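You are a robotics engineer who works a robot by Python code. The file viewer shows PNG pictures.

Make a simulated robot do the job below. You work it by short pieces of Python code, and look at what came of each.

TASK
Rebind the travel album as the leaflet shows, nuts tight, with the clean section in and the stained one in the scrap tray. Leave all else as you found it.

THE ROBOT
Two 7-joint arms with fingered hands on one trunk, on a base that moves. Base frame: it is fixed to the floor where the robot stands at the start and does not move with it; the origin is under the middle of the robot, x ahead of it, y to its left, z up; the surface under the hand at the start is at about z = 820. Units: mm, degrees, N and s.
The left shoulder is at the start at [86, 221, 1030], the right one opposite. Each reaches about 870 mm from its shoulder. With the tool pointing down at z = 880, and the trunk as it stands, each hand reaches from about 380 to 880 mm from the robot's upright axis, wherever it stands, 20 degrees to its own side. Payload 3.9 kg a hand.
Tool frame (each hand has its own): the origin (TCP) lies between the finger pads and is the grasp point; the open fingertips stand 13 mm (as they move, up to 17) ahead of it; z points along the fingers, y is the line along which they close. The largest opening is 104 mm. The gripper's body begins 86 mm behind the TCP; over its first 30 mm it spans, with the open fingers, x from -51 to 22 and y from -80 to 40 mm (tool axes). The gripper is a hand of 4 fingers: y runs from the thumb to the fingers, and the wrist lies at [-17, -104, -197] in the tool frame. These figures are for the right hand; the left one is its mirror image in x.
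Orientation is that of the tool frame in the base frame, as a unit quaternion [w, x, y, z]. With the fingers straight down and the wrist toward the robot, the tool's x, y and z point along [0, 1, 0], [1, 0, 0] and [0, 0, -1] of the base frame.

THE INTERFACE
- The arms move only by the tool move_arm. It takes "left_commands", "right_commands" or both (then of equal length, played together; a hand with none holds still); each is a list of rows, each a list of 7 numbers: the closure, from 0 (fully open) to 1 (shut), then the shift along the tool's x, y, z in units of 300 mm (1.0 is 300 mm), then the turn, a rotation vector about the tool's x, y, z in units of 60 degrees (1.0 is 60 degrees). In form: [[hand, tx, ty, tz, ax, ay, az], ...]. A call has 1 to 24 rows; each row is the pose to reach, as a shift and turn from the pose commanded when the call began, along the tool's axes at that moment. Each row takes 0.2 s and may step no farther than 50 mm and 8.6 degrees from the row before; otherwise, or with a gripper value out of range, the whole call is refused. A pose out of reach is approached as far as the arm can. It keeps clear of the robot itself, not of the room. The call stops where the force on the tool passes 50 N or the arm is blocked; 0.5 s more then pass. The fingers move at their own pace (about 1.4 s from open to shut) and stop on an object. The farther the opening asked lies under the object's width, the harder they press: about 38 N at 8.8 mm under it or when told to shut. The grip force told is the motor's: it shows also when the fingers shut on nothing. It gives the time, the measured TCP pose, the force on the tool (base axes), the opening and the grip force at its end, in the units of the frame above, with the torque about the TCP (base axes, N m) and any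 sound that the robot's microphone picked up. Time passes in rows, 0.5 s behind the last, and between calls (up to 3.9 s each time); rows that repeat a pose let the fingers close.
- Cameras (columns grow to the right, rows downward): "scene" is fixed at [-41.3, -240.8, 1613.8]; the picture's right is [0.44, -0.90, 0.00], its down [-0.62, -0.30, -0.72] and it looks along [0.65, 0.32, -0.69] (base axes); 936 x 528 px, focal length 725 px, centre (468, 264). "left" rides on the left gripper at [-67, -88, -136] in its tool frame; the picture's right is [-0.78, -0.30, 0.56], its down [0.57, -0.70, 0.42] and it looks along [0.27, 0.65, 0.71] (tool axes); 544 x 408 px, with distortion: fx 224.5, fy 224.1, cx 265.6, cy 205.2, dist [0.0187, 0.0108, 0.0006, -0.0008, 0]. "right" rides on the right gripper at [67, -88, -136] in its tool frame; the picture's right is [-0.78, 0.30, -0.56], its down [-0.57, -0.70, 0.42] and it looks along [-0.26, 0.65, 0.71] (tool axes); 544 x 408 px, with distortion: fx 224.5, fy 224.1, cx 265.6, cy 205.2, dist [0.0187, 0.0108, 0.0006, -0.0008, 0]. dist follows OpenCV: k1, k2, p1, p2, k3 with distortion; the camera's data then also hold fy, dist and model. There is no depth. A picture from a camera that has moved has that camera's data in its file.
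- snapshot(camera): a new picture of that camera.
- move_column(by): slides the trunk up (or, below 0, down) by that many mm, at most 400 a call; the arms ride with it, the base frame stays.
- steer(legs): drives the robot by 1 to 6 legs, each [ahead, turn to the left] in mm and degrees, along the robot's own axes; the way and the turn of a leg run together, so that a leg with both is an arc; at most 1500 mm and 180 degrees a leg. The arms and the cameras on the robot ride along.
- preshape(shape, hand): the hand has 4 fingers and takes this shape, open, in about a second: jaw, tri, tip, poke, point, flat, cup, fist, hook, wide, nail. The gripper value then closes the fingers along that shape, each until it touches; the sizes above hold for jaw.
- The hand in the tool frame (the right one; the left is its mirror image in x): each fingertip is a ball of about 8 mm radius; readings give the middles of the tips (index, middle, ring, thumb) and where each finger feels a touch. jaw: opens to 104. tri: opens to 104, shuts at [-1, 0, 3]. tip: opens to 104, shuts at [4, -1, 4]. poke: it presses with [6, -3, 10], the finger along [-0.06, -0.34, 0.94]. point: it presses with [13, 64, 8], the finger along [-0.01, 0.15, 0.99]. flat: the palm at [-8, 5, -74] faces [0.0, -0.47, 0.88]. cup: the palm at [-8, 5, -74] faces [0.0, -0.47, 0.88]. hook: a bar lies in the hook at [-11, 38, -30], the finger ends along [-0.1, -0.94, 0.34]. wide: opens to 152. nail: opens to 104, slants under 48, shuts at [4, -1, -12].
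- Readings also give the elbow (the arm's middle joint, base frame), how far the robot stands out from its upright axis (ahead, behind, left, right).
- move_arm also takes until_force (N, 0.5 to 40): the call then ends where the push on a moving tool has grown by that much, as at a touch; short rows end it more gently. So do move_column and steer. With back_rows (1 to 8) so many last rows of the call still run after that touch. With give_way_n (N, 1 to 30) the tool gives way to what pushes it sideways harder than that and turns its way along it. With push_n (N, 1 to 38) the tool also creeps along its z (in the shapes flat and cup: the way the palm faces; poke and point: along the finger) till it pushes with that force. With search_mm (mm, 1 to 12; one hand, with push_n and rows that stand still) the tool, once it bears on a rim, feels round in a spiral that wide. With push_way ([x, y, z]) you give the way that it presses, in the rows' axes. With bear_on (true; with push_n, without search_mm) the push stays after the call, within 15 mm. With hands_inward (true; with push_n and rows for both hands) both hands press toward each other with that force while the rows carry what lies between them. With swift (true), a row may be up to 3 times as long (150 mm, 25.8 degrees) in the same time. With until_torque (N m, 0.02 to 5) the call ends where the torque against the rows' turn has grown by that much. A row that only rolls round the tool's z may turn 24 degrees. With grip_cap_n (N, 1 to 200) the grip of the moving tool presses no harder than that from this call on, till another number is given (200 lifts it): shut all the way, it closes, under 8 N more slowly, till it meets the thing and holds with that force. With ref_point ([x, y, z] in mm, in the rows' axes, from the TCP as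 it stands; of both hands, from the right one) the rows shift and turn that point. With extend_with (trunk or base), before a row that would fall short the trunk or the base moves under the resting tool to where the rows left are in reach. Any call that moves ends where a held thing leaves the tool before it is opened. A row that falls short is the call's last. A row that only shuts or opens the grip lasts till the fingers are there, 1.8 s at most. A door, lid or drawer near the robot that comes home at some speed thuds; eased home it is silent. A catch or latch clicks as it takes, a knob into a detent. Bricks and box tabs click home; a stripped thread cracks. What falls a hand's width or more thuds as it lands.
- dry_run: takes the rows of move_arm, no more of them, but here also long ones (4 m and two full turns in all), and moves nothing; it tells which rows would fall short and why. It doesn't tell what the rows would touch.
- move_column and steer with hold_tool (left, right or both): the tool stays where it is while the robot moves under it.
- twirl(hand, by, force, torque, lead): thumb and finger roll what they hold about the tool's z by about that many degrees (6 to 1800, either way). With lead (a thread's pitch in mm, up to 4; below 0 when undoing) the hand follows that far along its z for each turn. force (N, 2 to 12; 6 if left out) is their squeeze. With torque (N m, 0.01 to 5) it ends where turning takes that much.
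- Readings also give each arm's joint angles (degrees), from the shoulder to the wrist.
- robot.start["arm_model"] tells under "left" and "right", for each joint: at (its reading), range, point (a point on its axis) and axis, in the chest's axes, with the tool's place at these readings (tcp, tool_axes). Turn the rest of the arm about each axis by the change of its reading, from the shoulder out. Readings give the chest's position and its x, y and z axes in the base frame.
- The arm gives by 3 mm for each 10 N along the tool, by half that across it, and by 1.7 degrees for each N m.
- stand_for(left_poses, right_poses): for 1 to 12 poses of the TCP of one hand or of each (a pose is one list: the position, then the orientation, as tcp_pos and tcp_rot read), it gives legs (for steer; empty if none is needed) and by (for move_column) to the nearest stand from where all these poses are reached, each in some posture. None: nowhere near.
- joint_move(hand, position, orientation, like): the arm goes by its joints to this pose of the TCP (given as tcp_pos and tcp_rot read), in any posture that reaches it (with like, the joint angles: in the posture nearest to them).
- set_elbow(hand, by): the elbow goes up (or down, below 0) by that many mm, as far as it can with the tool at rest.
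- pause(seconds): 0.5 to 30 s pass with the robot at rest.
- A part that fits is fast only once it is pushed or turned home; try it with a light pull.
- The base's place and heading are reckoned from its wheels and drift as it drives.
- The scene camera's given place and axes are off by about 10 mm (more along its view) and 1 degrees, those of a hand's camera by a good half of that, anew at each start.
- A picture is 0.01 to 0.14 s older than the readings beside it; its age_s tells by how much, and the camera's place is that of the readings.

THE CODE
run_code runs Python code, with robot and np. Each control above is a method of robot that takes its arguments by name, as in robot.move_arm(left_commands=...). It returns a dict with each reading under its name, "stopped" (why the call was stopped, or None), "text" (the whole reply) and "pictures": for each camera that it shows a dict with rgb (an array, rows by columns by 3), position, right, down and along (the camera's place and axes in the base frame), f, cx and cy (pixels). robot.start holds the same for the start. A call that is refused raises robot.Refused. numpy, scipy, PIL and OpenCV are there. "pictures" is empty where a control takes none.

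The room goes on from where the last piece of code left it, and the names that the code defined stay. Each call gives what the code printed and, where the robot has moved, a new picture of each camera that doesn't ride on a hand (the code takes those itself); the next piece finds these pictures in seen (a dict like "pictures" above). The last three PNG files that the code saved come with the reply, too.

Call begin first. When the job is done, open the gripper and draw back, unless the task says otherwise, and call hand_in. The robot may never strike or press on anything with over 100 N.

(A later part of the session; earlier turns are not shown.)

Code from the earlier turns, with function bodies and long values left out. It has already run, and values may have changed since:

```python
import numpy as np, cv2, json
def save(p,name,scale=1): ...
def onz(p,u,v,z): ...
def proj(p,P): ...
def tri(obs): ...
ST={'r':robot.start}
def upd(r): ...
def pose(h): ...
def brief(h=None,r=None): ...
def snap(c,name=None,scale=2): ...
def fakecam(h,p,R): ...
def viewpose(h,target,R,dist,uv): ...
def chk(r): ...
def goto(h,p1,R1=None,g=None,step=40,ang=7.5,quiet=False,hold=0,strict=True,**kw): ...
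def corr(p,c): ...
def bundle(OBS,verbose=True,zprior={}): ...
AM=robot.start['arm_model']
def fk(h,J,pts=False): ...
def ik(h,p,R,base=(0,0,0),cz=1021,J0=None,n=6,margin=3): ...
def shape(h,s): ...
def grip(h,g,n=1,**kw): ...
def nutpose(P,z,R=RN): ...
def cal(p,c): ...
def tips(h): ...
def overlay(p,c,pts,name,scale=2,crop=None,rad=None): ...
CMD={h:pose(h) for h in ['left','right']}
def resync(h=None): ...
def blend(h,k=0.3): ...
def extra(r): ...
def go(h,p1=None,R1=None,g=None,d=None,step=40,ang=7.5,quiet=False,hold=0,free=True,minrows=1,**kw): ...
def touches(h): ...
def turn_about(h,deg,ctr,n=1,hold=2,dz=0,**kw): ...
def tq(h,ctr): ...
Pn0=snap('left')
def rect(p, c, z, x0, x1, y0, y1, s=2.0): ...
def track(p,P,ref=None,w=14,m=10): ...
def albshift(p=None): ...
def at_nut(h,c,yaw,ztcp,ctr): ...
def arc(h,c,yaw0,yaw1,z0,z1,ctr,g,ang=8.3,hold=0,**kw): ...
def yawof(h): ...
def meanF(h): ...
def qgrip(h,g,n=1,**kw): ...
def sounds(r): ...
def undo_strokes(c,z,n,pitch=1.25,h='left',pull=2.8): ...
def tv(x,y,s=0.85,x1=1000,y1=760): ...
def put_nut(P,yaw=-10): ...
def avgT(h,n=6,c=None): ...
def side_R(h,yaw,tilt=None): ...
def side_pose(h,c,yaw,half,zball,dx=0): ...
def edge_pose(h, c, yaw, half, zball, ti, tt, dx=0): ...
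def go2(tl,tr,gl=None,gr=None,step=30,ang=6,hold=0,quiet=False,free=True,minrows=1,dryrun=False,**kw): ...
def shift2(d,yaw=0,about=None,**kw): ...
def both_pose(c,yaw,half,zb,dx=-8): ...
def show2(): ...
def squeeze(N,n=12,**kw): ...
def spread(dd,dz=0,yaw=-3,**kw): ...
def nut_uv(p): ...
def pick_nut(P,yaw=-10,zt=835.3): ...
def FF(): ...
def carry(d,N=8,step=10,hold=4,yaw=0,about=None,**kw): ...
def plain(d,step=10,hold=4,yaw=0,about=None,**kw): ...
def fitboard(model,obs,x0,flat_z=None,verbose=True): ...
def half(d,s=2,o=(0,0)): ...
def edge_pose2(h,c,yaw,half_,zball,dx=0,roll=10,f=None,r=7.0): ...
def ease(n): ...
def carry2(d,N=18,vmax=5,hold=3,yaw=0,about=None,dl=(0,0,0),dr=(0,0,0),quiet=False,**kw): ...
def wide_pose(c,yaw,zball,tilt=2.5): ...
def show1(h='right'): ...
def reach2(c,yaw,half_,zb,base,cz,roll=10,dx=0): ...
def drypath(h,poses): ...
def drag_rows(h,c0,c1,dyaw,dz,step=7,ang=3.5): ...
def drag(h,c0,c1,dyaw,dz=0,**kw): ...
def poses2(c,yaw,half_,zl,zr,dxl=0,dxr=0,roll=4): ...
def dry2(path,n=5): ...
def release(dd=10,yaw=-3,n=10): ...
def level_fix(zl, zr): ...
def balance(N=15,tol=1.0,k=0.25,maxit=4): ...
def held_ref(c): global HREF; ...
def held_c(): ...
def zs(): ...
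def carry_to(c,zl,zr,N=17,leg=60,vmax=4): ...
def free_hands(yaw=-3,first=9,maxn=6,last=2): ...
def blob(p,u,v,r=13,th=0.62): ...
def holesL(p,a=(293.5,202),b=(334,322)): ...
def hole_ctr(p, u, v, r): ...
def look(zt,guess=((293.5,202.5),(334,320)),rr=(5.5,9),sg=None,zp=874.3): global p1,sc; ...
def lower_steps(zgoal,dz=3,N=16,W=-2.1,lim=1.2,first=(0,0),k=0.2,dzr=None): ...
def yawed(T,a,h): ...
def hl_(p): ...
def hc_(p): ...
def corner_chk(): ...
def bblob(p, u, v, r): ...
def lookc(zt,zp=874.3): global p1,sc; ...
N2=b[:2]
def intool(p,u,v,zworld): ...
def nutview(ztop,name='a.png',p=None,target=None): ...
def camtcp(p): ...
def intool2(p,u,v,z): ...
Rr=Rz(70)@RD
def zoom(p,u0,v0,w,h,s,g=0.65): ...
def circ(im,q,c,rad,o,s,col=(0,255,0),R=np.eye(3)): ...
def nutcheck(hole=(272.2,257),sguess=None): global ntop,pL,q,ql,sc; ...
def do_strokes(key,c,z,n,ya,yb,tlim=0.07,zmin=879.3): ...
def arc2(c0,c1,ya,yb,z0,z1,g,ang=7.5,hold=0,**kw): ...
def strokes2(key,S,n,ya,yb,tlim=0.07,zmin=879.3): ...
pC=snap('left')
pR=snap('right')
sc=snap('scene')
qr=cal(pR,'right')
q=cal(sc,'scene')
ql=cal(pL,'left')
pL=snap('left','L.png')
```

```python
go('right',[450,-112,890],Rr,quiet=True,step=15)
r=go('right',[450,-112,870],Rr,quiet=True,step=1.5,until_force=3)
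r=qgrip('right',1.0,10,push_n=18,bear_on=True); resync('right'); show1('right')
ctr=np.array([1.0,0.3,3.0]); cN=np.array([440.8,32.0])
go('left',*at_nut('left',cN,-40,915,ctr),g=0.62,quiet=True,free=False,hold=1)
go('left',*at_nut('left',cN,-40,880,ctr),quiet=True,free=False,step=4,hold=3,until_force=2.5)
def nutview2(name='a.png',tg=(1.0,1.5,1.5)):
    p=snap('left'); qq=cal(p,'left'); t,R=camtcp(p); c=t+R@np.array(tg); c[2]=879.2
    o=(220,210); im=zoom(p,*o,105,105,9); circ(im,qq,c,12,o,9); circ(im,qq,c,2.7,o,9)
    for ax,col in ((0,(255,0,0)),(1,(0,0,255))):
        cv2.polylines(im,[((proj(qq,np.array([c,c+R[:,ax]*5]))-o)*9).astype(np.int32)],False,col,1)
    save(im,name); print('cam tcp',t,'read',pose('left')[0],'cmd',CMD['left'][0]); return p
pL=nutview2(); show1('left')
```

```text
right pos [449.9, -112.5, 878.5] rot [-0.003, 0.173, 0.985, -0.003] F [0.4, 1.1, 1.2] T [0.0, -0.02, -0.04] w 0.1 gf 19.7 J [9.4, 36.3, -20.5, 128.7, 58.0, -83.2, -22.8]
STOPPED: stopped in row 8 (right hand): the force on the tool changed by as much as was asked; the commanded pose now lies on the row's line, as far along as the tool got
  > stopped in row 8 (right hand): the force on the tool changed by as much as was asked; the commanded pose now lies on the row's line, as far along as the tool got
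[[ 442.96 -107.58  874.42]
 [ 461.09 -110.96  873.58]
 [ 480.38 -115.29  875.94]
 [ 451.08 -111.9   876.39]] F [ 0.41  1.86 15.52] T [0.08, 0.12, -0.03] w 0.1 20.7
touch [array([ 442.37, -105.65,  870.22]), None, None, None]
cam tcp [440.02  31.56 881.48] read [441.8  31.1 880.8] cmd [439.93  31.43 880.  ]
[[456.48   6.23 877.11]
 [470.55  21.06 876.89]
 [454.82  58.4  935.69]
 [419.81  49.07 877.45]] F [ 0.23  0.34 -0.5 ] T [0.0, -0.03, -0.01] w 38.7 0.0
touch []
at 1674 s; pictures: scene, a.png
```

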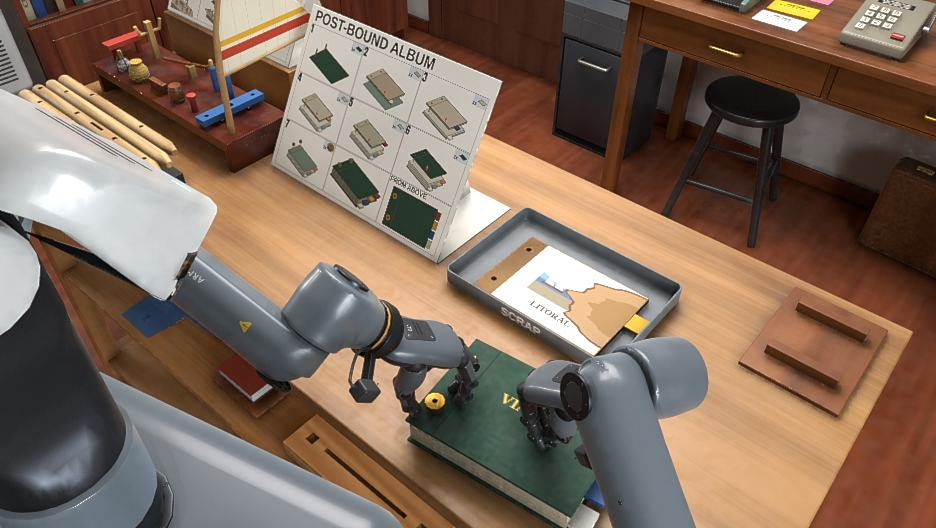

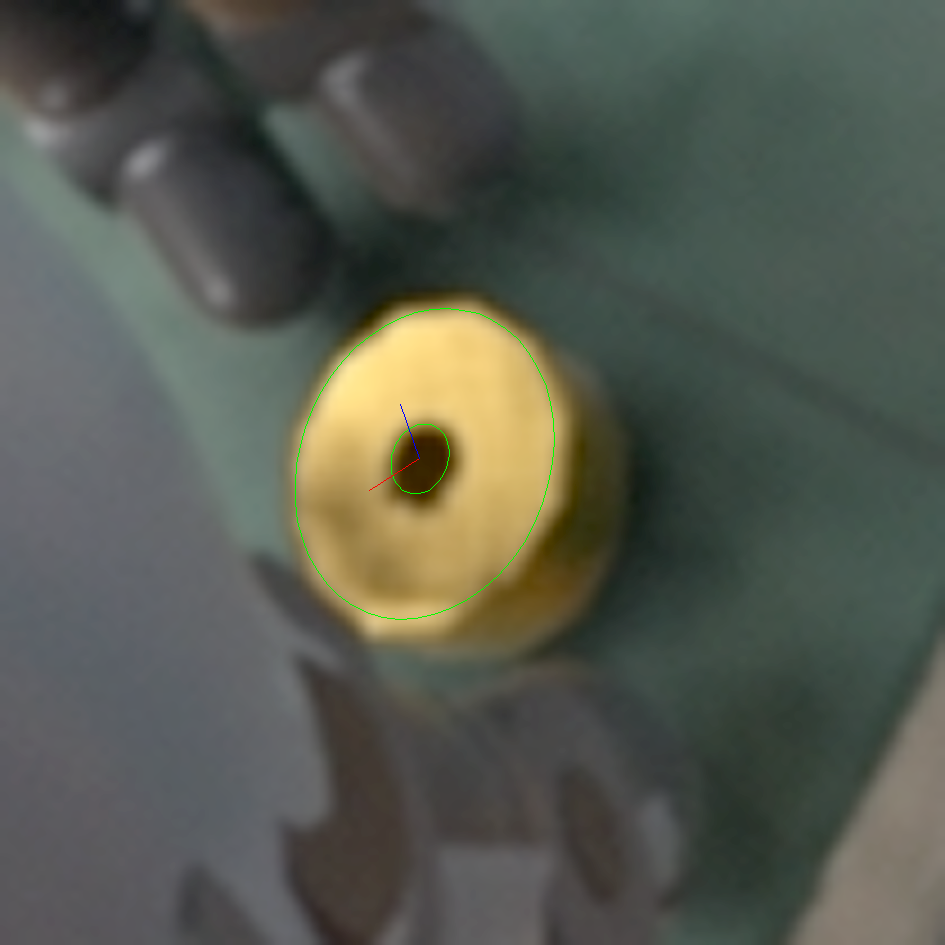

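```python
go('left',d=[0,0,-1],quiet=True,free=False)
qgrip('left',1.0,1,grip_cap_n=15); r=qgrip('left',1.0,3); print(r['left_grip_width'],r['left_fingertips'],meanF('left'),touches('left'))
T0,F0=avgT('left',6); print('T0',T0,F0)
PICS=[snap('left')]
def steps(c,y0,y1,z,Tmax,dy=15,nav=5):
    y=y0
    while y>y1+0.1:
        yn=max(y1,y-dy)
        r=arc2(c,c,y,yn,z,z,1.0,ang=4,hold=2); y=yn; s=sounds(r)
        T,F=avgT('left',nav); r=ST['r']; f=r['left_fingertips']
        print('yaw %.0f read %.1f T %.3f'%(y,yawof('left'),T[2]),'F',F,'w',r['left_grip_width'],f[0][:2],f[1][:2],f[3][:2],s)
        PICS.append(snap('left'))
        if T[2]>Tmax or np.linalg.norm(F[:2])>7 or r['left_grip_width']<15: return y,True
    return y,False
y,st=steps(cN,-40,-115,879,0.11)
save(np.vstack([np.hstack([zoom(p,235,225,80,80,5) for p in (PICS+PICS[-1:]*6)[k:k+3]]) for k in (0,3)]),'a.png')
```

```text
2.6 [[-8.5, 10.6, 5.7], [11.2, 13.6, 7.8], [29.5, -7.4, -54.8], [-0.1, -24.4, 5.4]] [ 2.46 -5.65  4.92] []
T0 [-0.04  0.02 -0.01] [-2.58 -4.67  5.78]
yaw -55 read -55.4 T 0.032 F [-5.94 -1.74  5.14] w 0.1 [-7.4, -1.6] [11.5, 16.4] [0.7, -20.1] []
at 1684 s; pictures: scene, a.png
```

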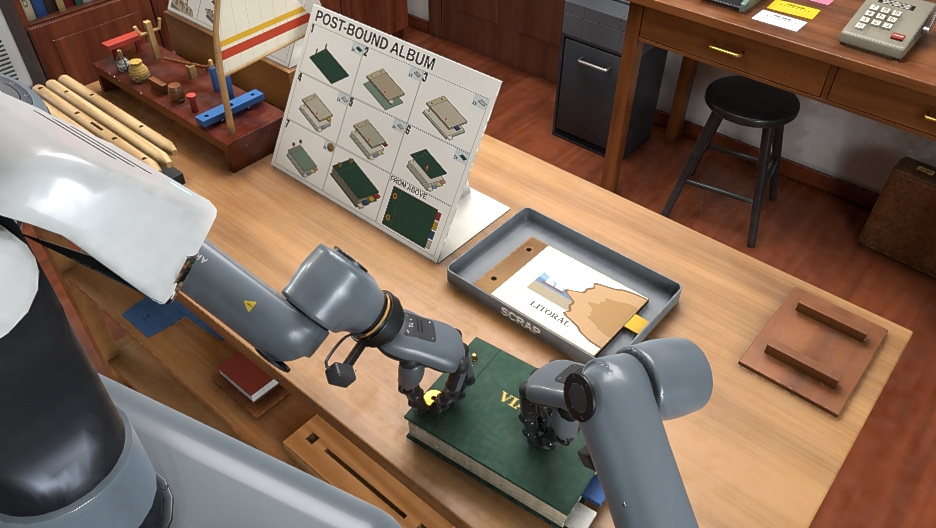

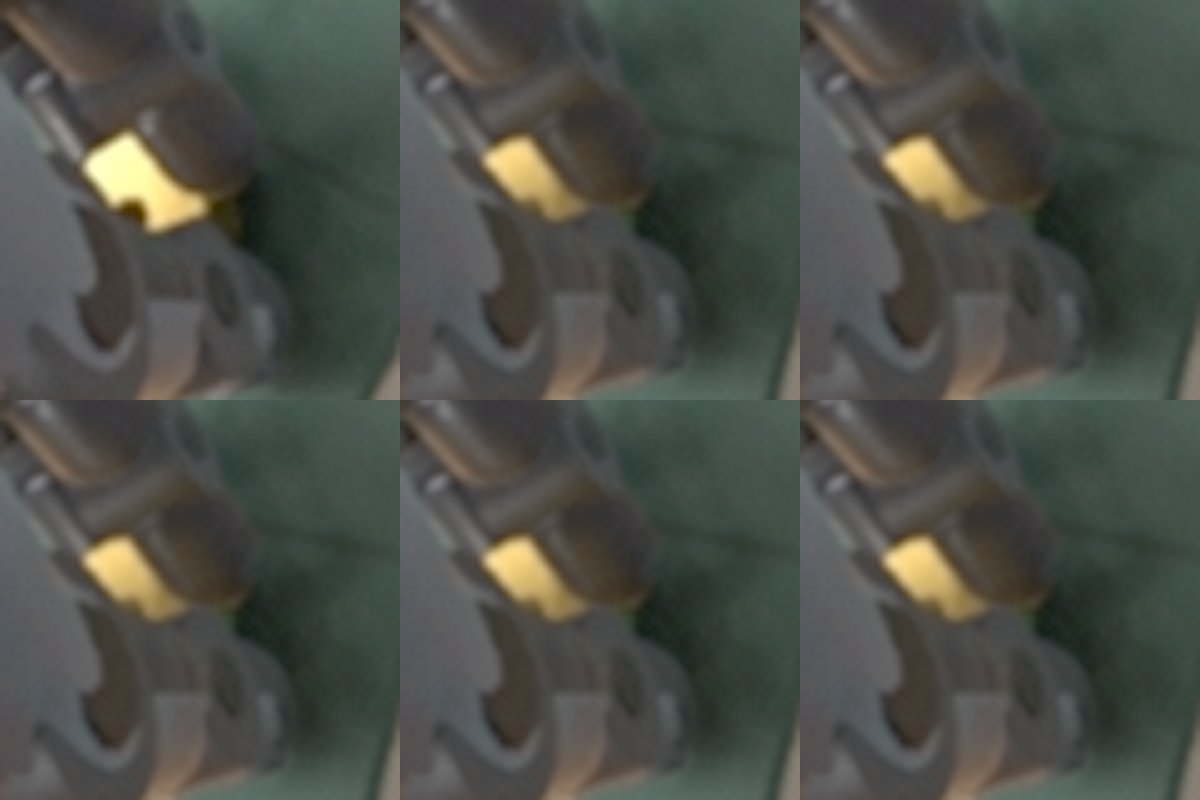

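```python
qgrip('left',0.6,3); show1('left')
go('left',d=[0,0,45],quiet=True,step=8,free=False)
shape('left','tip'); qgrip('left',0.62,3,grip_cap_n=9)
ctr=np.array([-4.4,-0.5,3.0])
go('left',*at_nut('left',cN,-40,900,ctr),quiet=True,free=False,step=8)
go('left',*at_nut('left',cN,-40,879.3,ctr),quiet=True,free=False,step=4,hold=3,until_force=2.5)
pL=nutview2(tg=(-4.6,1.2,1.5)); show1('left'); show1('right')
```

```text
[[444.79  -2.19 878.58]
 [461.46  10.27 878.1 ]
 [457.08  50.34 935.85]
 [419.42  52.11 879.04]] F [-0.55  0.54 -0.1 ] T [0.05, -0.01, -0.01] w 40.8 0.1
touch []
left tip [[-12.3, 55.1, 3.3], [11.1, -3.5, -42.7], [30.4, -7.0, -53.4], [-0.2, -58.9, 1.3]] 102.1
cam tcp [444.52  33.66 880.28] read [446.2  32.8 880.4] cmd [444.01  35.05 879.3 ]
[[460.26   9.17 877.01]
 [450.4   44.03 926.57]
 [460.46  60.69 933.72]
 [423.99  51.27 877.2 ]] F [ 0.25 -0.15 -0.1 ] T [-0.04, 0.0, -0.04] w 40.3 0.1
touch []
[[ 446.21 -100.94  874.98]
 [ 459.83 -115.3   878.86]
 [ 480.17 -116.44  878.84]
 [ 449.84 -109.43  879.81]] F [ 0.09  1.21 17.67] T [0.25, 0.14, -0.01] w 0.1 20.4
touch [array([ 444.95, -100.57,  872.49]), None, None, None]
at 1695 s; pictures: scene, a.png
```

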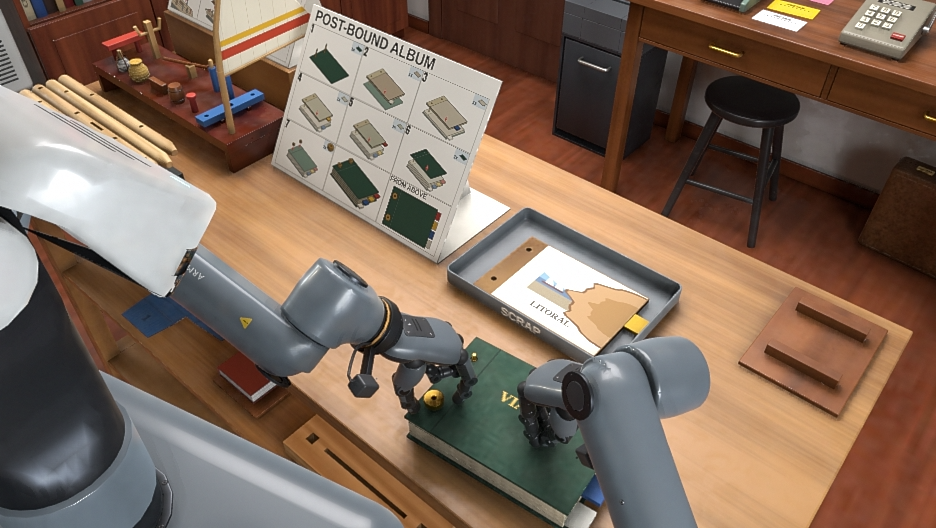

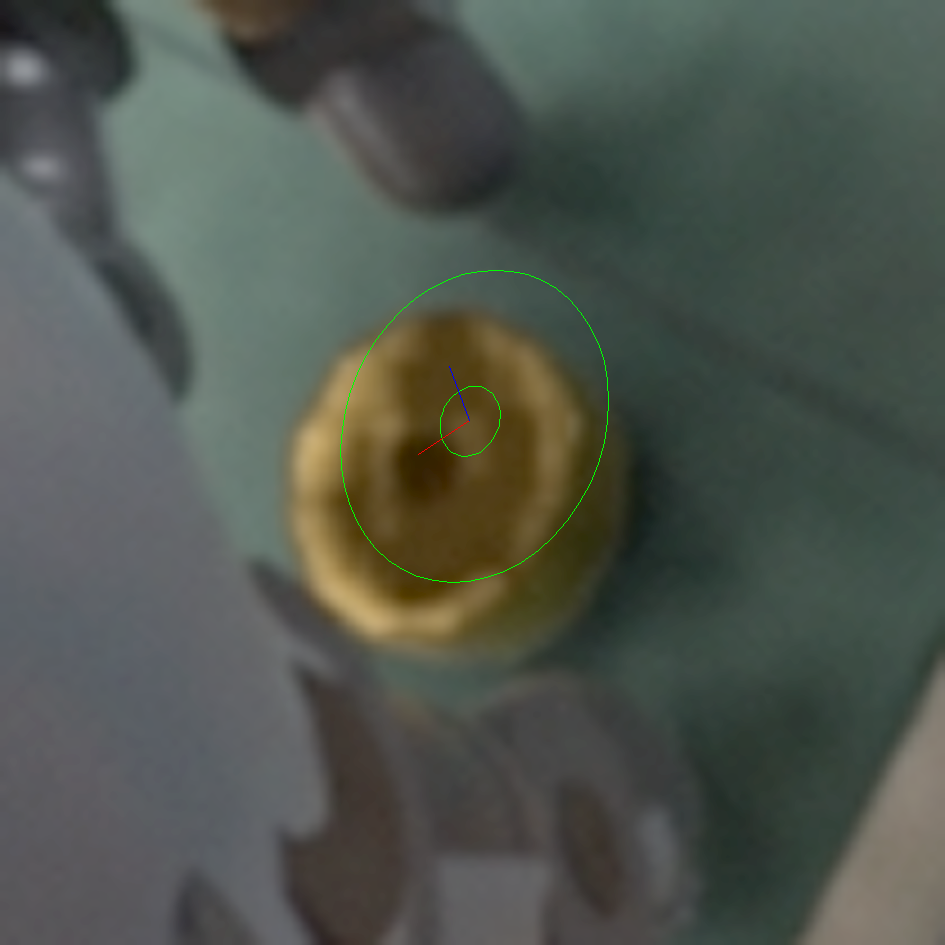

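```python
from scipy.optimize import minimize
def nutfind(p,ztool=1.3,x0=(-4,0),draw=False):
    # nut centre in the tool frame from its outline
    qq=cal(p,'left'); t,R=camtcp(p); o=np.array([230,215]); s=4; W=95
    im=cv2.GaussianBlur(p['rgb'][o[1]:o[1]+W,o[0]:o[0]+W].astype(np.float32),(0,0),0.7)
    gold=(im[...,0]-im[...,2])/(im.sum(2)+25); gold=cv2.resize(np.clip((gold-0.075)/0.06,-1,1),None,fx=s,fy=s)
    an=np.linspace(0,2*np.pi,36,endpoint=False); ring=np.stack([np.cos(an),np.sin(an),0*an],1)*12.4
    def poly(x):
        P=np.vstack([ring+[x[0],x[1],ztool+0.6],ring+[x[0],x[1],ztool+9.5]])@R.T+t
        return cv2.convexHull(((proj(qq,P)-o)*s*16).astype(np.int32))
    def sc_(x):
        m=np.zeros(gold.shape,np.uint8); cv2.fillConvexPoly(m,poly(x),255,cv2.LINE_AA,4); return -(m*gold).sum()/255
    best=min(((sc_((a,b)),a,b) for a in np.arange(x0[0]-9,x0[0]+9.1,1.5) for b in np.arange(x0[1]-7.5,x0[1]+7.6,1.5)))
    x=minimize(sc_,best[1:],method='Nelder-Mead',options=dict(initial_simplex=np.array(best[1:])+[[0,0],[1,0],[0,1]],xatol=0.05,fatol=1)).x
    if draw:
        z=zoom(p,*o,W,W,s); cv2.polylines(z,[poly(x)],True,(255,0,0),1,cv2.LINE_AA,4); return x,z
    return x
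ims=[]
for nm,p in (('now',pL),('ref',Pn0),('end of 13 strokes',pC)):
    x,z=nutfind(p,draw=True); print(nm,x); ims.append(z)
print(intool2(pL,220+430/9,210+467/9,camtcp(pL)[0][2]-1.3))
save(np.hstack(ims),'a.png')
```

```text
now [1.16 0.61]
ref [-3.01  0.58]
end of 13 strokes [9.79 5.47]
[-0.05 -0.15  1.3 ]
at 1695 s; pictures: a.png
```

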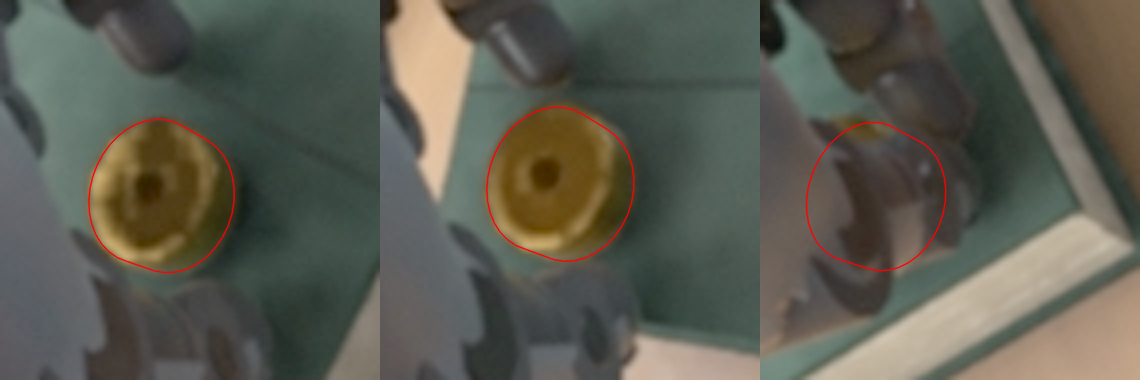

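```python
TG=np.array([-4.4,1.0])
def nut_err(draw=True):
    p=snap('left'); x,z=nutfind(p,draw=True); R=camtcp(p)[1]
    return (R@np.array([*(x-TG),0]))[:2],x,z
zN=879.3; ims=[]
e,x,z=nut_err(); cN=cN+e; go('left',*at_nut('left',cN,-40,zN,ctr),quiet=True,free=False,hold=3)
prev=-40; CY={}
for y in (-40,-70,-100,-130,-100,-70,-40):
    if y!=prev: arc2(cN,cN,prev,y,zN,zN,0.62,hold=3)
    prev=y; e,x,z=nut_err(); ims.append(z); CY.setdefault(y,[]).append(cN+e); print(y,x,cN+e,meanF('left'))
save(np.vstack([np.hstack(ims[:4]),np.hstack(ims[3:])]),'a.png')
```

```text
-40 [-4.96  0.9 ] [443.62  36.11] [-0.07 -0.05 -0.05]
-70 [-5.98  1.55] [442.76  35.42] [ 0.03 -0.05  0.19]
-100 [-6.22  2.31] [442.04  35.5 ] [-0.29 -0.22  0.3 ]
-130 [-5.66  3.17] [441.7   35.63] [-0.11  0.45  0.11]
-100 [-5.74  1.83] [442.6  35.9] [-0.03  0.12 -0.21]
-70 [-5.19  1.37] [443.44  35.85] [0.35 0.08 0.36]
-40 [-5.64  1.22] [443.43  35.39] [ 0.14 -0.4   0.  ]
at 1705 s; pictures: scene, a.png
```

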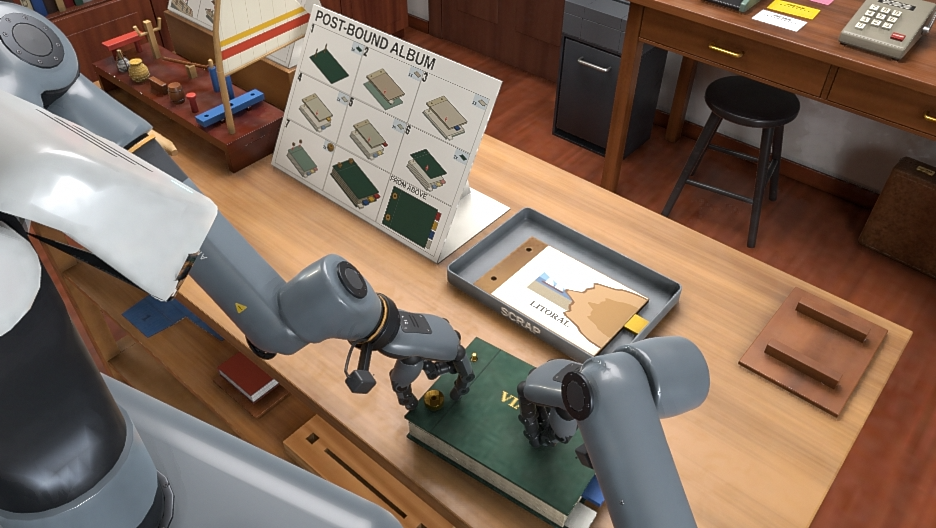

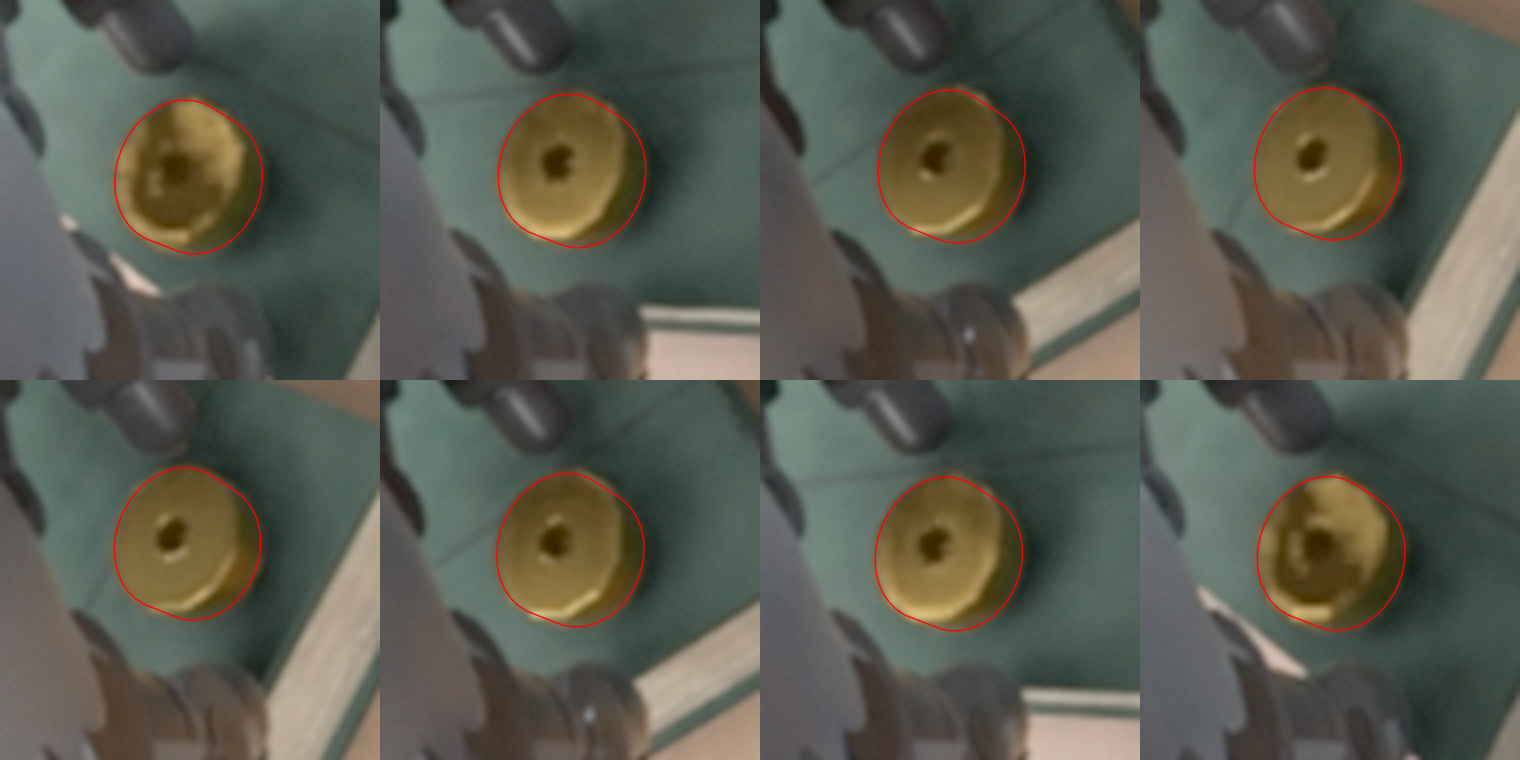

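```python
def cyaw(c40,y): return np.array(c40)+np.array([-1.8,-0.1])*(-40-y)/90
def stroke3(c40,z,y0=-40,y1=-130,dy=15,Tmax=0.11,cap=10,nav=4,show=True):
    # centre the open pinch by camera, grip, turn in steps
    for k in range(3):
        e,x,_=nut_err()
        if np.linalg.norm(e)<0.9: break
        c40=c40+0.9*e; go('left',*at_nut('left',cyaw(c40,y0),y0,z,ctr),quiet=True,free=False,hold=3)
    qgrip('left',0.88,1,grip_cap_n=5); qgrip('left',1.0,1,grip_cap_n=cap); r=qgrip('left',1.0,2)
    T0,F=avgT('left',nav); e,x,zi=nut_err(); ims=[zi]; R=pose('left')[1]
    print('grip c',c40,'T0 %.3f'%T0[2],'Ftool',R.T@F,'w',r['left_grip_width'],'nut',x)
    y=y0; stop=None
    while y>y1+0.1 and not stop:
        yn=max(y1,y-dy)
        r=arc2(cyaw(c40,y),cyaw(c40,yn),y,yn,z,z,1.0,ang=5,hold=2); y=yn; s=sounds(r)
        T,F=avgT('left',nav); r=ST['r']; e,x,zi=nut_err(); ims.append(zi); R=pose('left')[1]
        print(' yaw %.0f T %.3f'%(y,T[2]),'Ftool',R.T@F,'w',r['left_grip_width'],'nut',x,s)
        if T[2]>Tmax: stop='torque'
        if np.linalg.norm(F[:2])>5 or r['left_grip_width']<16 or abs(x[0]-TG[0])>3: stop='slip'
    if show:
        ims=(ims+[ims[-1]*0]*8)[:8]; save(np.vstack([np.hstack(ims[:4]),np.hstack(ims[4:])]),'a.png')
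    return c40,y,stop
def back(c40,y,z,y0=-40):
    qgrip('left',0.64); arc2(cyaw(c40,y),cyaw(c40,y0),y,y0,z,z,0.64,ang=8.3,hold=2)
c40=np.array([443.5,35.7]); go('left',*at_nut('left',c40,-40,zN,ctr),quiet=True,free=False,hold=3)
c40,y,stop=stroke3(c40,zN); print(stop); brief('left')
```

```text
grip c [443.5  35.7] T0 0.032 Ftool [-0.8  -1.65 -0.13] w 19.9 nut [-4.7   2.09]
 yaw -55 T 0.053 Ftool [ 1.7  -0.02 -0.86] w 20.8 nut [-4.67  2.57] []
 yaw -70 T 0.048 Ftool [ 0.49 -2.4   0.07] w 18.9 nut [-4.7   1.61] []
 yaw -85 T 0.067 Ftool [-0.04 -0.93 -0.88] w 18.6 nut [-4.67  1.64] []
 yaw -100 T 0.105 Ftool [ 0.38 -2.25 -1.35] w 18.6 nut [-4.1  1.4] []
 yaw -115 T 0.122 Ftool [ 1.1  -2.16 -1.07] w 18.5 nut [-3.92 -0.29] []
torque
left pos [447.0, 32.3, 882.1] rot [0.001, 0.977, -0.215, 0.004] F [2.0, 0.8, 1.7] T [0.0, -0.03, 0.08] w 18.5 gf 10.3 J [103.4, 50.3, -131.0, 100.1, -10.9, 38.0, 69.6]
at 1722 s; pictures: scene, a.png
```

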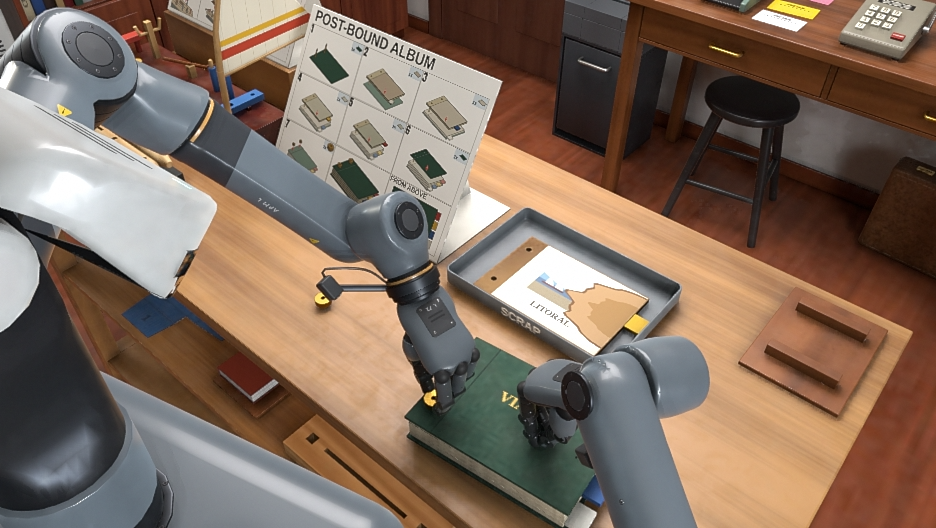

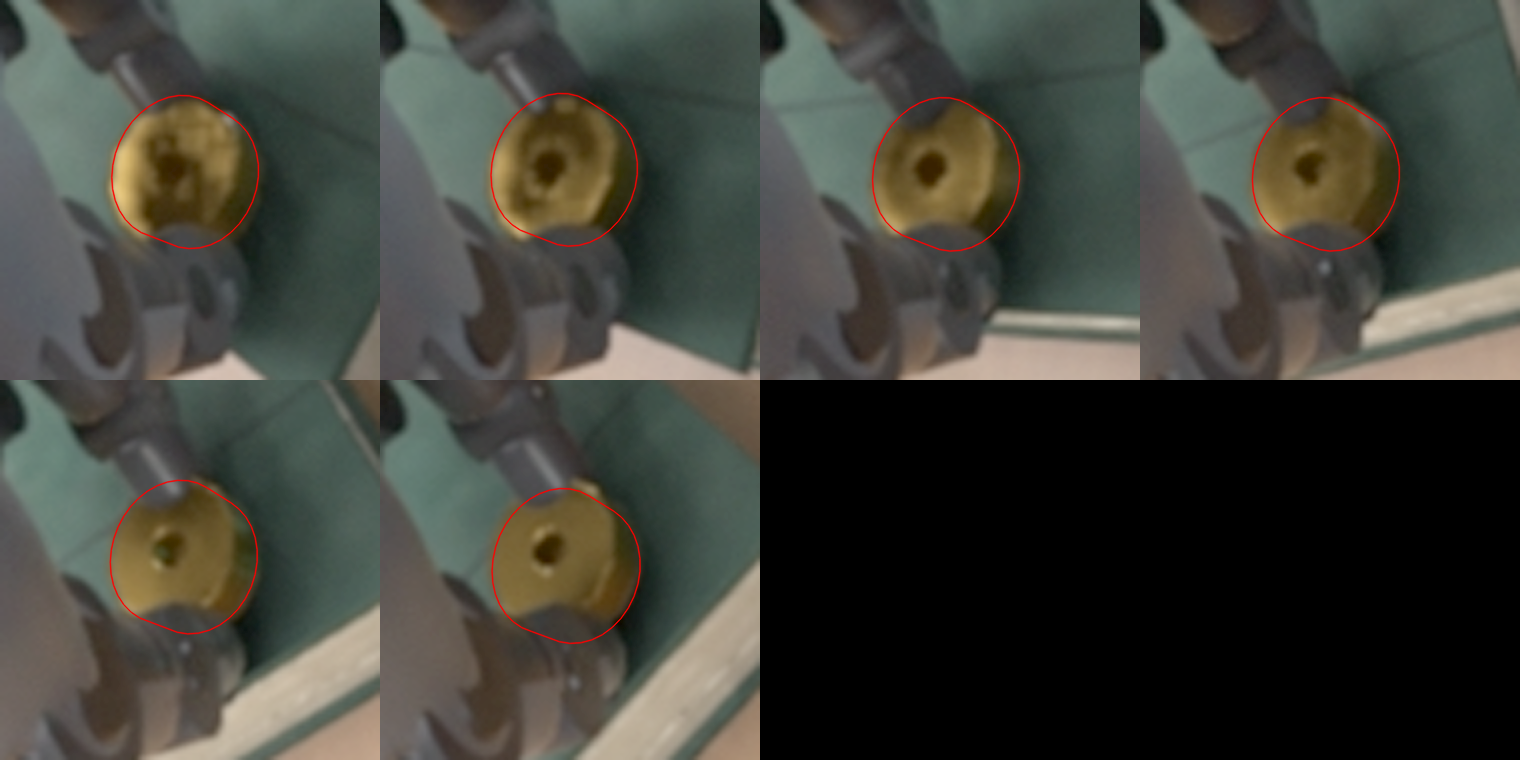

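```python
T,F=avgT('left',10); print('held',T,F)
qgrip('left',0.62,2); T,F=avgT('left',10); print('open',T,F)
NEAR=c40.copy()
go('left',d=[0,0,45],quiet=True,step=8,free=False,g=0.55)
brief('left'); print(ST['r']['left_elbow']); print(AM['left']['range'])
pR=snap('right'); sc=snap('scene')
save(zoom(pR,215,75,125,105,8),'a.png')
```

```text
held [ 0.01 -0.01  0.12] [2.31 1.55 0.62]
open [0.   0.   0.01] [ 0.04 -0.05  0.13]
left pos [445.5, 31.2, 924.6] rot [0.001, 0.976, -0.216, 0.003] F [0.7, -0.3, 0.2] T [0.02, 0.0, 0.02] w 46.4 gf 0.0 J [108.0, 53.8, -129.5, 102.3, -13.2, 41.8, 74.4]
[329.3, 345.2, 1315.5]
[[-66.0, 170.0], [-23.0, 147.0], [-147.0, 147.0], [2.0, 144.0], [-164.0, 164.0], [-115.0, 115.0], [-172.0, 172.0]]
at 1731 s; pictures: scene, a.png
```

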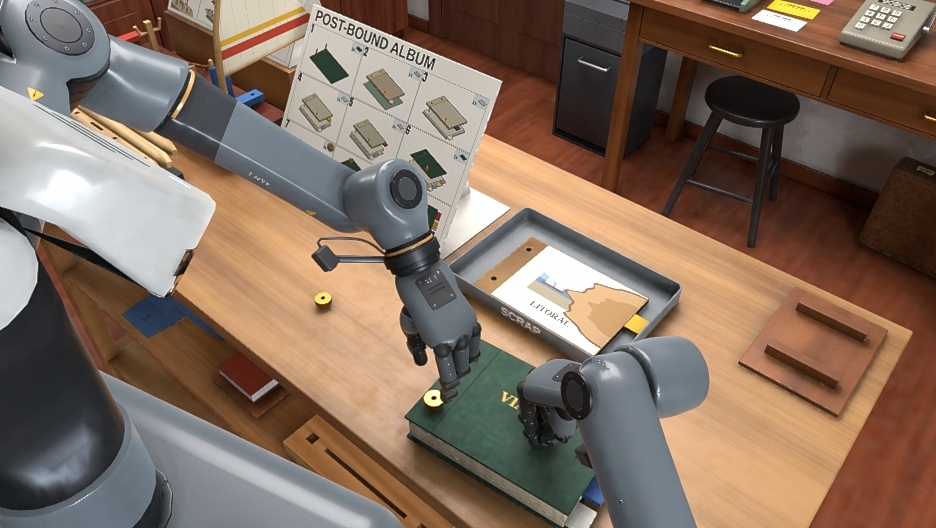

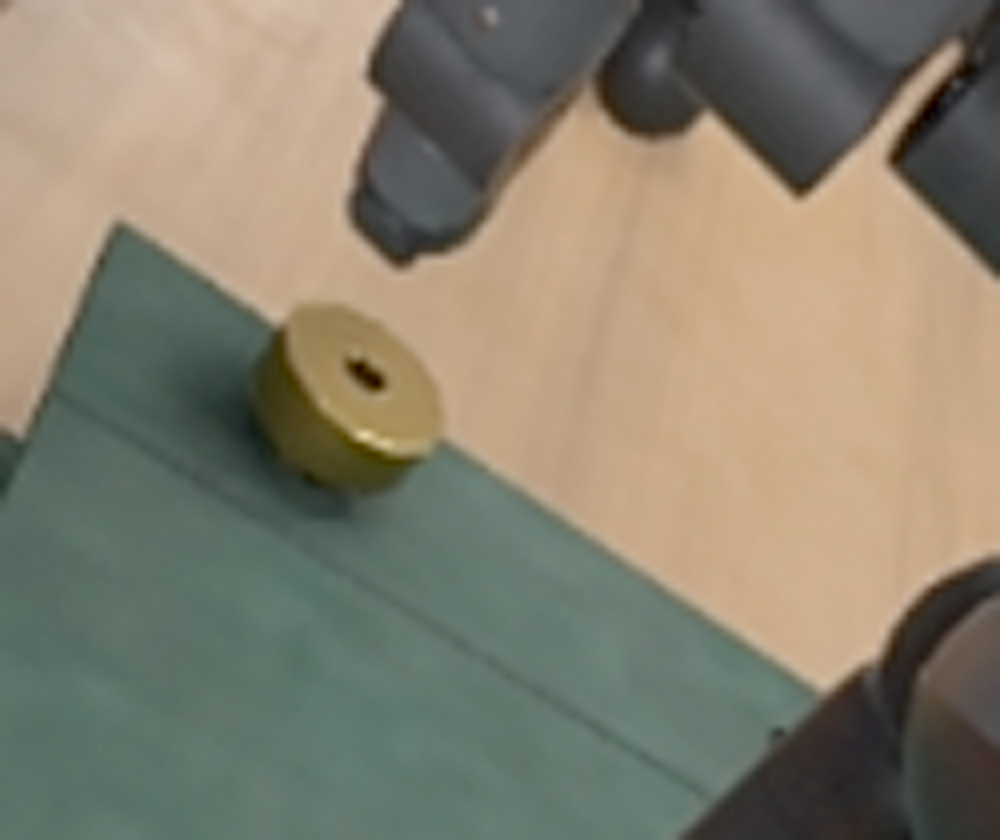

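```python
drypath('left',[at_nut('left',NEAR,-30,930,ctr),at_nut('left',N2,-30,925,ctr),at_nut('left',N2,-30,835,ctr)])
go('left',*at_nut('left',NEAR,-30,930,ctr),quiet=True,free=False); brief('left'); print(ST['r']['left_elbow'])
go('left',*at_nut('left',N2,-30,930,ctr),quiet=True,free=False,step=30); brief('left'); print(ST['r']['left_elbow'])
go('left',*at_nut('left',N2,-30,870,ctr),quiet=True,free=False,step=20,hold=2)
pL=snap('left','L.png')
```

```text
every row is in reach
left 
left pos [447.0, 38.6, 930.9] rot [-0.001, 0.866, 0.499, 0.001] F [0.5, 0.4, 0.2] T [0.05, -0.02, -0.01] w 46.4 gf 0.1 J [127.2, 52.9, -145.9, 135.9, 14.7, -29.1, 123.7]
[296.0, 322.5, 1387.4]
left pos [563.8, 290.2, 929.6] rot [0.002, 0.866, 0.499, 0.0] F [-0.6, -0.1, -1.5] T [-0.01, 0.0, -0.02] w 46.4 gf 0.0 J [109.2, 88.4, -133.3, 117.9, 82.2, -17.3, 21.8]
[203.1, 462.6, 1312.6]
at 1737 s; pictures: scene, L.png
```

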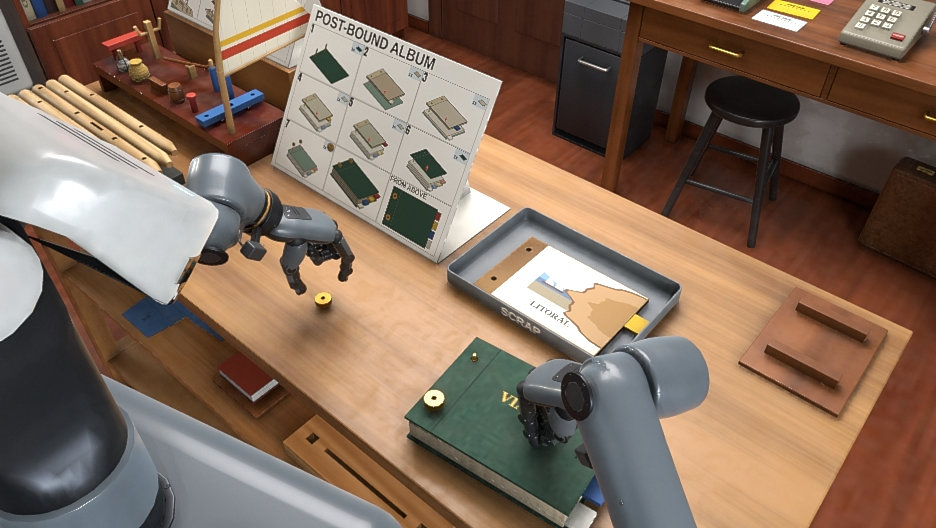

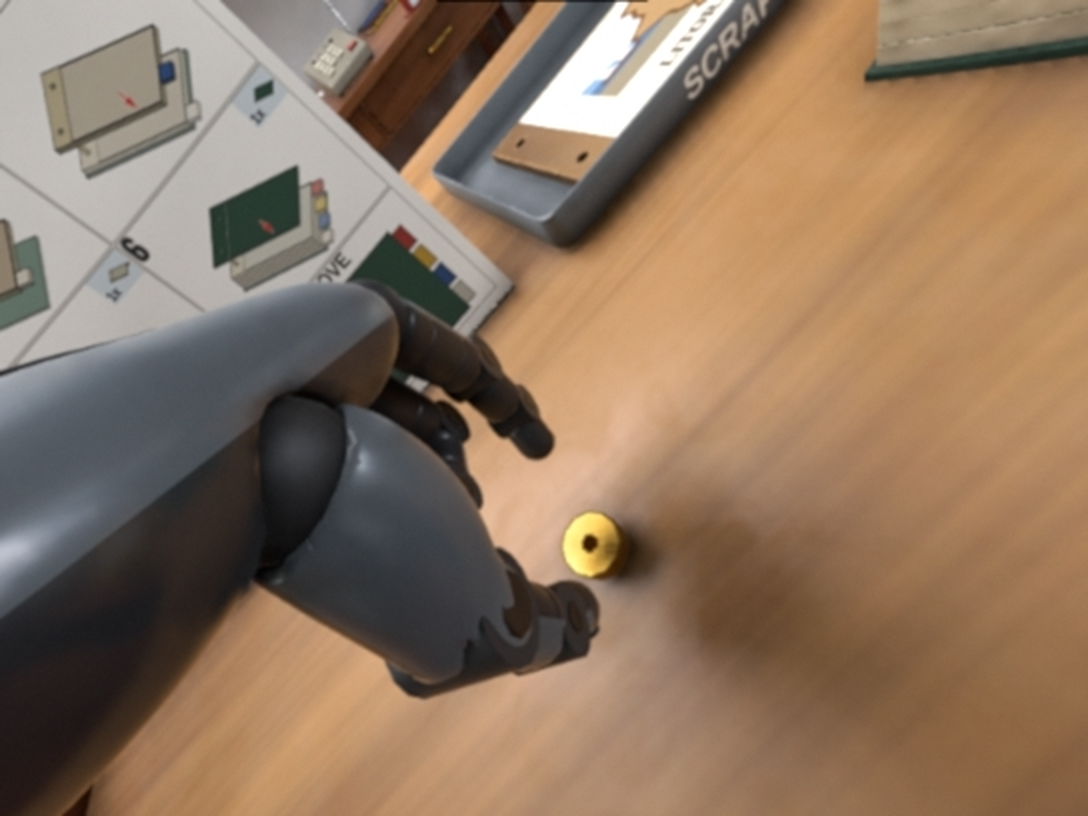

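```python
r=upd(robot.set_elbow(hand='left',by=-130)); brief('left'); print(ST['r']['left_elbow'],CMD['left'][0]); extra(r)
blend('left',0.5)
go('left',*at_nut('left',N2,-30,862,ctr),quiet=True,free=False,step=20,hold=2)
pL=snap('left'); t,R=camtcp(pL); g=proj(cal(pL,'left'),[*N2,834.5])[0]; h=blob(pL,*g,6,0.6); h=blob(pL,*h,5,0.6)
x=intool2(pL,*h,834.5); print(h,x); c2=N2+(R@np.array([x[0]+4.8,x[1]-1.0,0]))[:2]; print(c2)
go('left',*at_nut('left',c2,-30,850,ctr),quiet=True,free=False,step=10,hold=1)
go('left',*at_nut('left',c2,-30,834.6,ctr),quiet=True,free=False,step=4,hold=3,until_force=2,g=0.62)
pL=snap('left'); t,R=camtcp(pL); print(t,pose('left')[0])
o=(220,210); im=zoom(pL,*o,105,105,9); c=t+R@np.array([-4.8,1.0,0]); c[2]=834.5; circ(im,cal(pL,'left'),c,12.4,o,9); circ(im,cal(pL,'left'),c,2.7,o,9); save(im,'a.png')
```

```text
left pos [565.1, 290.2, 869.1] rot [0.0, 0.867, 0.499, 0.001] F [-0.4, 0.5, -0.3] T [0.01, -0.02, -0.01] w 46.4 gf 0.1 J [29.0, 80.5, -45.9, 113.8, 67.9, -39.9, 13.7]
[168.5, 495.2, 1147.9] [564.16 291.51 870.  ]
  > right_still pressing with: 18
[291.88 269.12] [-4.12 -0.89 29.22]
[560.24 289.49]
[562.97 292.21 837.12] [563.4 293.  835.1]
at 1742 s; pictures: scene, a.png
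```

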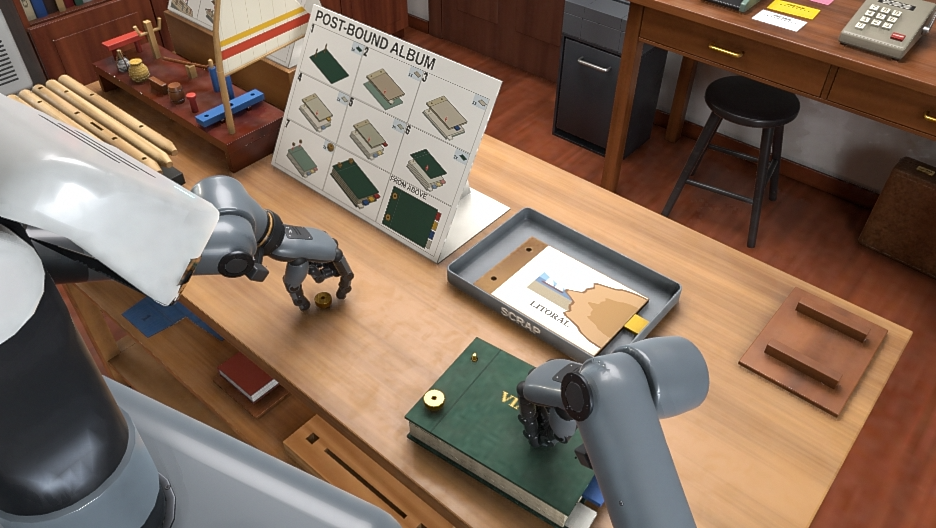

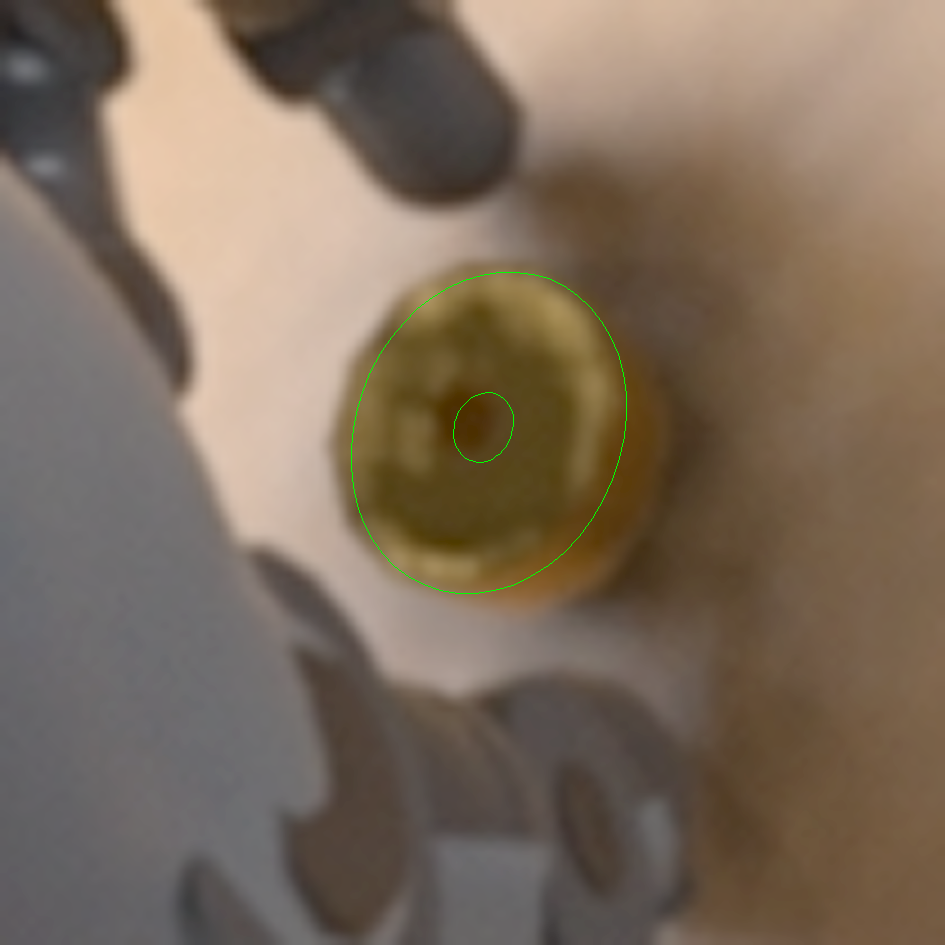

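```python
qgrip('left',0.86,1,grip_cap_n=5); r=qgrip('left',0.86,3); print(r['left_grip_width'])
if r['left_grip_width']<17: raise RuntimeError('missed')
qgrip('left',1.0,1,grip_cap_n=9); r=qgrip('left',1.0,3)
print('w',r['left_grip_width'],meanF('left'),r['left_fingertips'][0],r['left_fingertips'][3])
pA=snap('left')
if r['left_grip_width']<17: raise RuntimeError('missed')
go('left',d=[0,0,25],quiet=True,step=6,free=False)
go('left',d=[0,0,70],quiet=True,free=False); print(ST['r']['left_grip_width'])
sc=snap('scene'); hp=onz(cal(sc,'scene'),474.0,355.2,874.3); cF=hp[:2]+[2,3]; print(cF)
go('left',*at_nut('left',cF,-35,930,ctr),quiet=True,free=False,step=25)
go('left',*at_nut('left',cF,-35,910,ctr),quiet=True,free=False,step=8,hold=3)
pB=snap('left'); save(np.hstack([zoom(x,225,210,105,105,6) for x in (pA,pB)]),'b.png')
o=nutcheck(); print(o,ST['r']['left_grip_width'])
```

```text
20.9
w 20.2 [ 0.09 -0.14  0.01] [-8.0, 15.6, 3.6] [1.3, -18.4, 2.0]
20.6
[533.41  24.33]
nut top [536.43  23.04 911.08] tcp [537.3  26.8 911.8] cmd [536.35  27.64 910.  ]
(455, 320) 20.4
at 1752 s; pictures: scene, b.png, a.png
```

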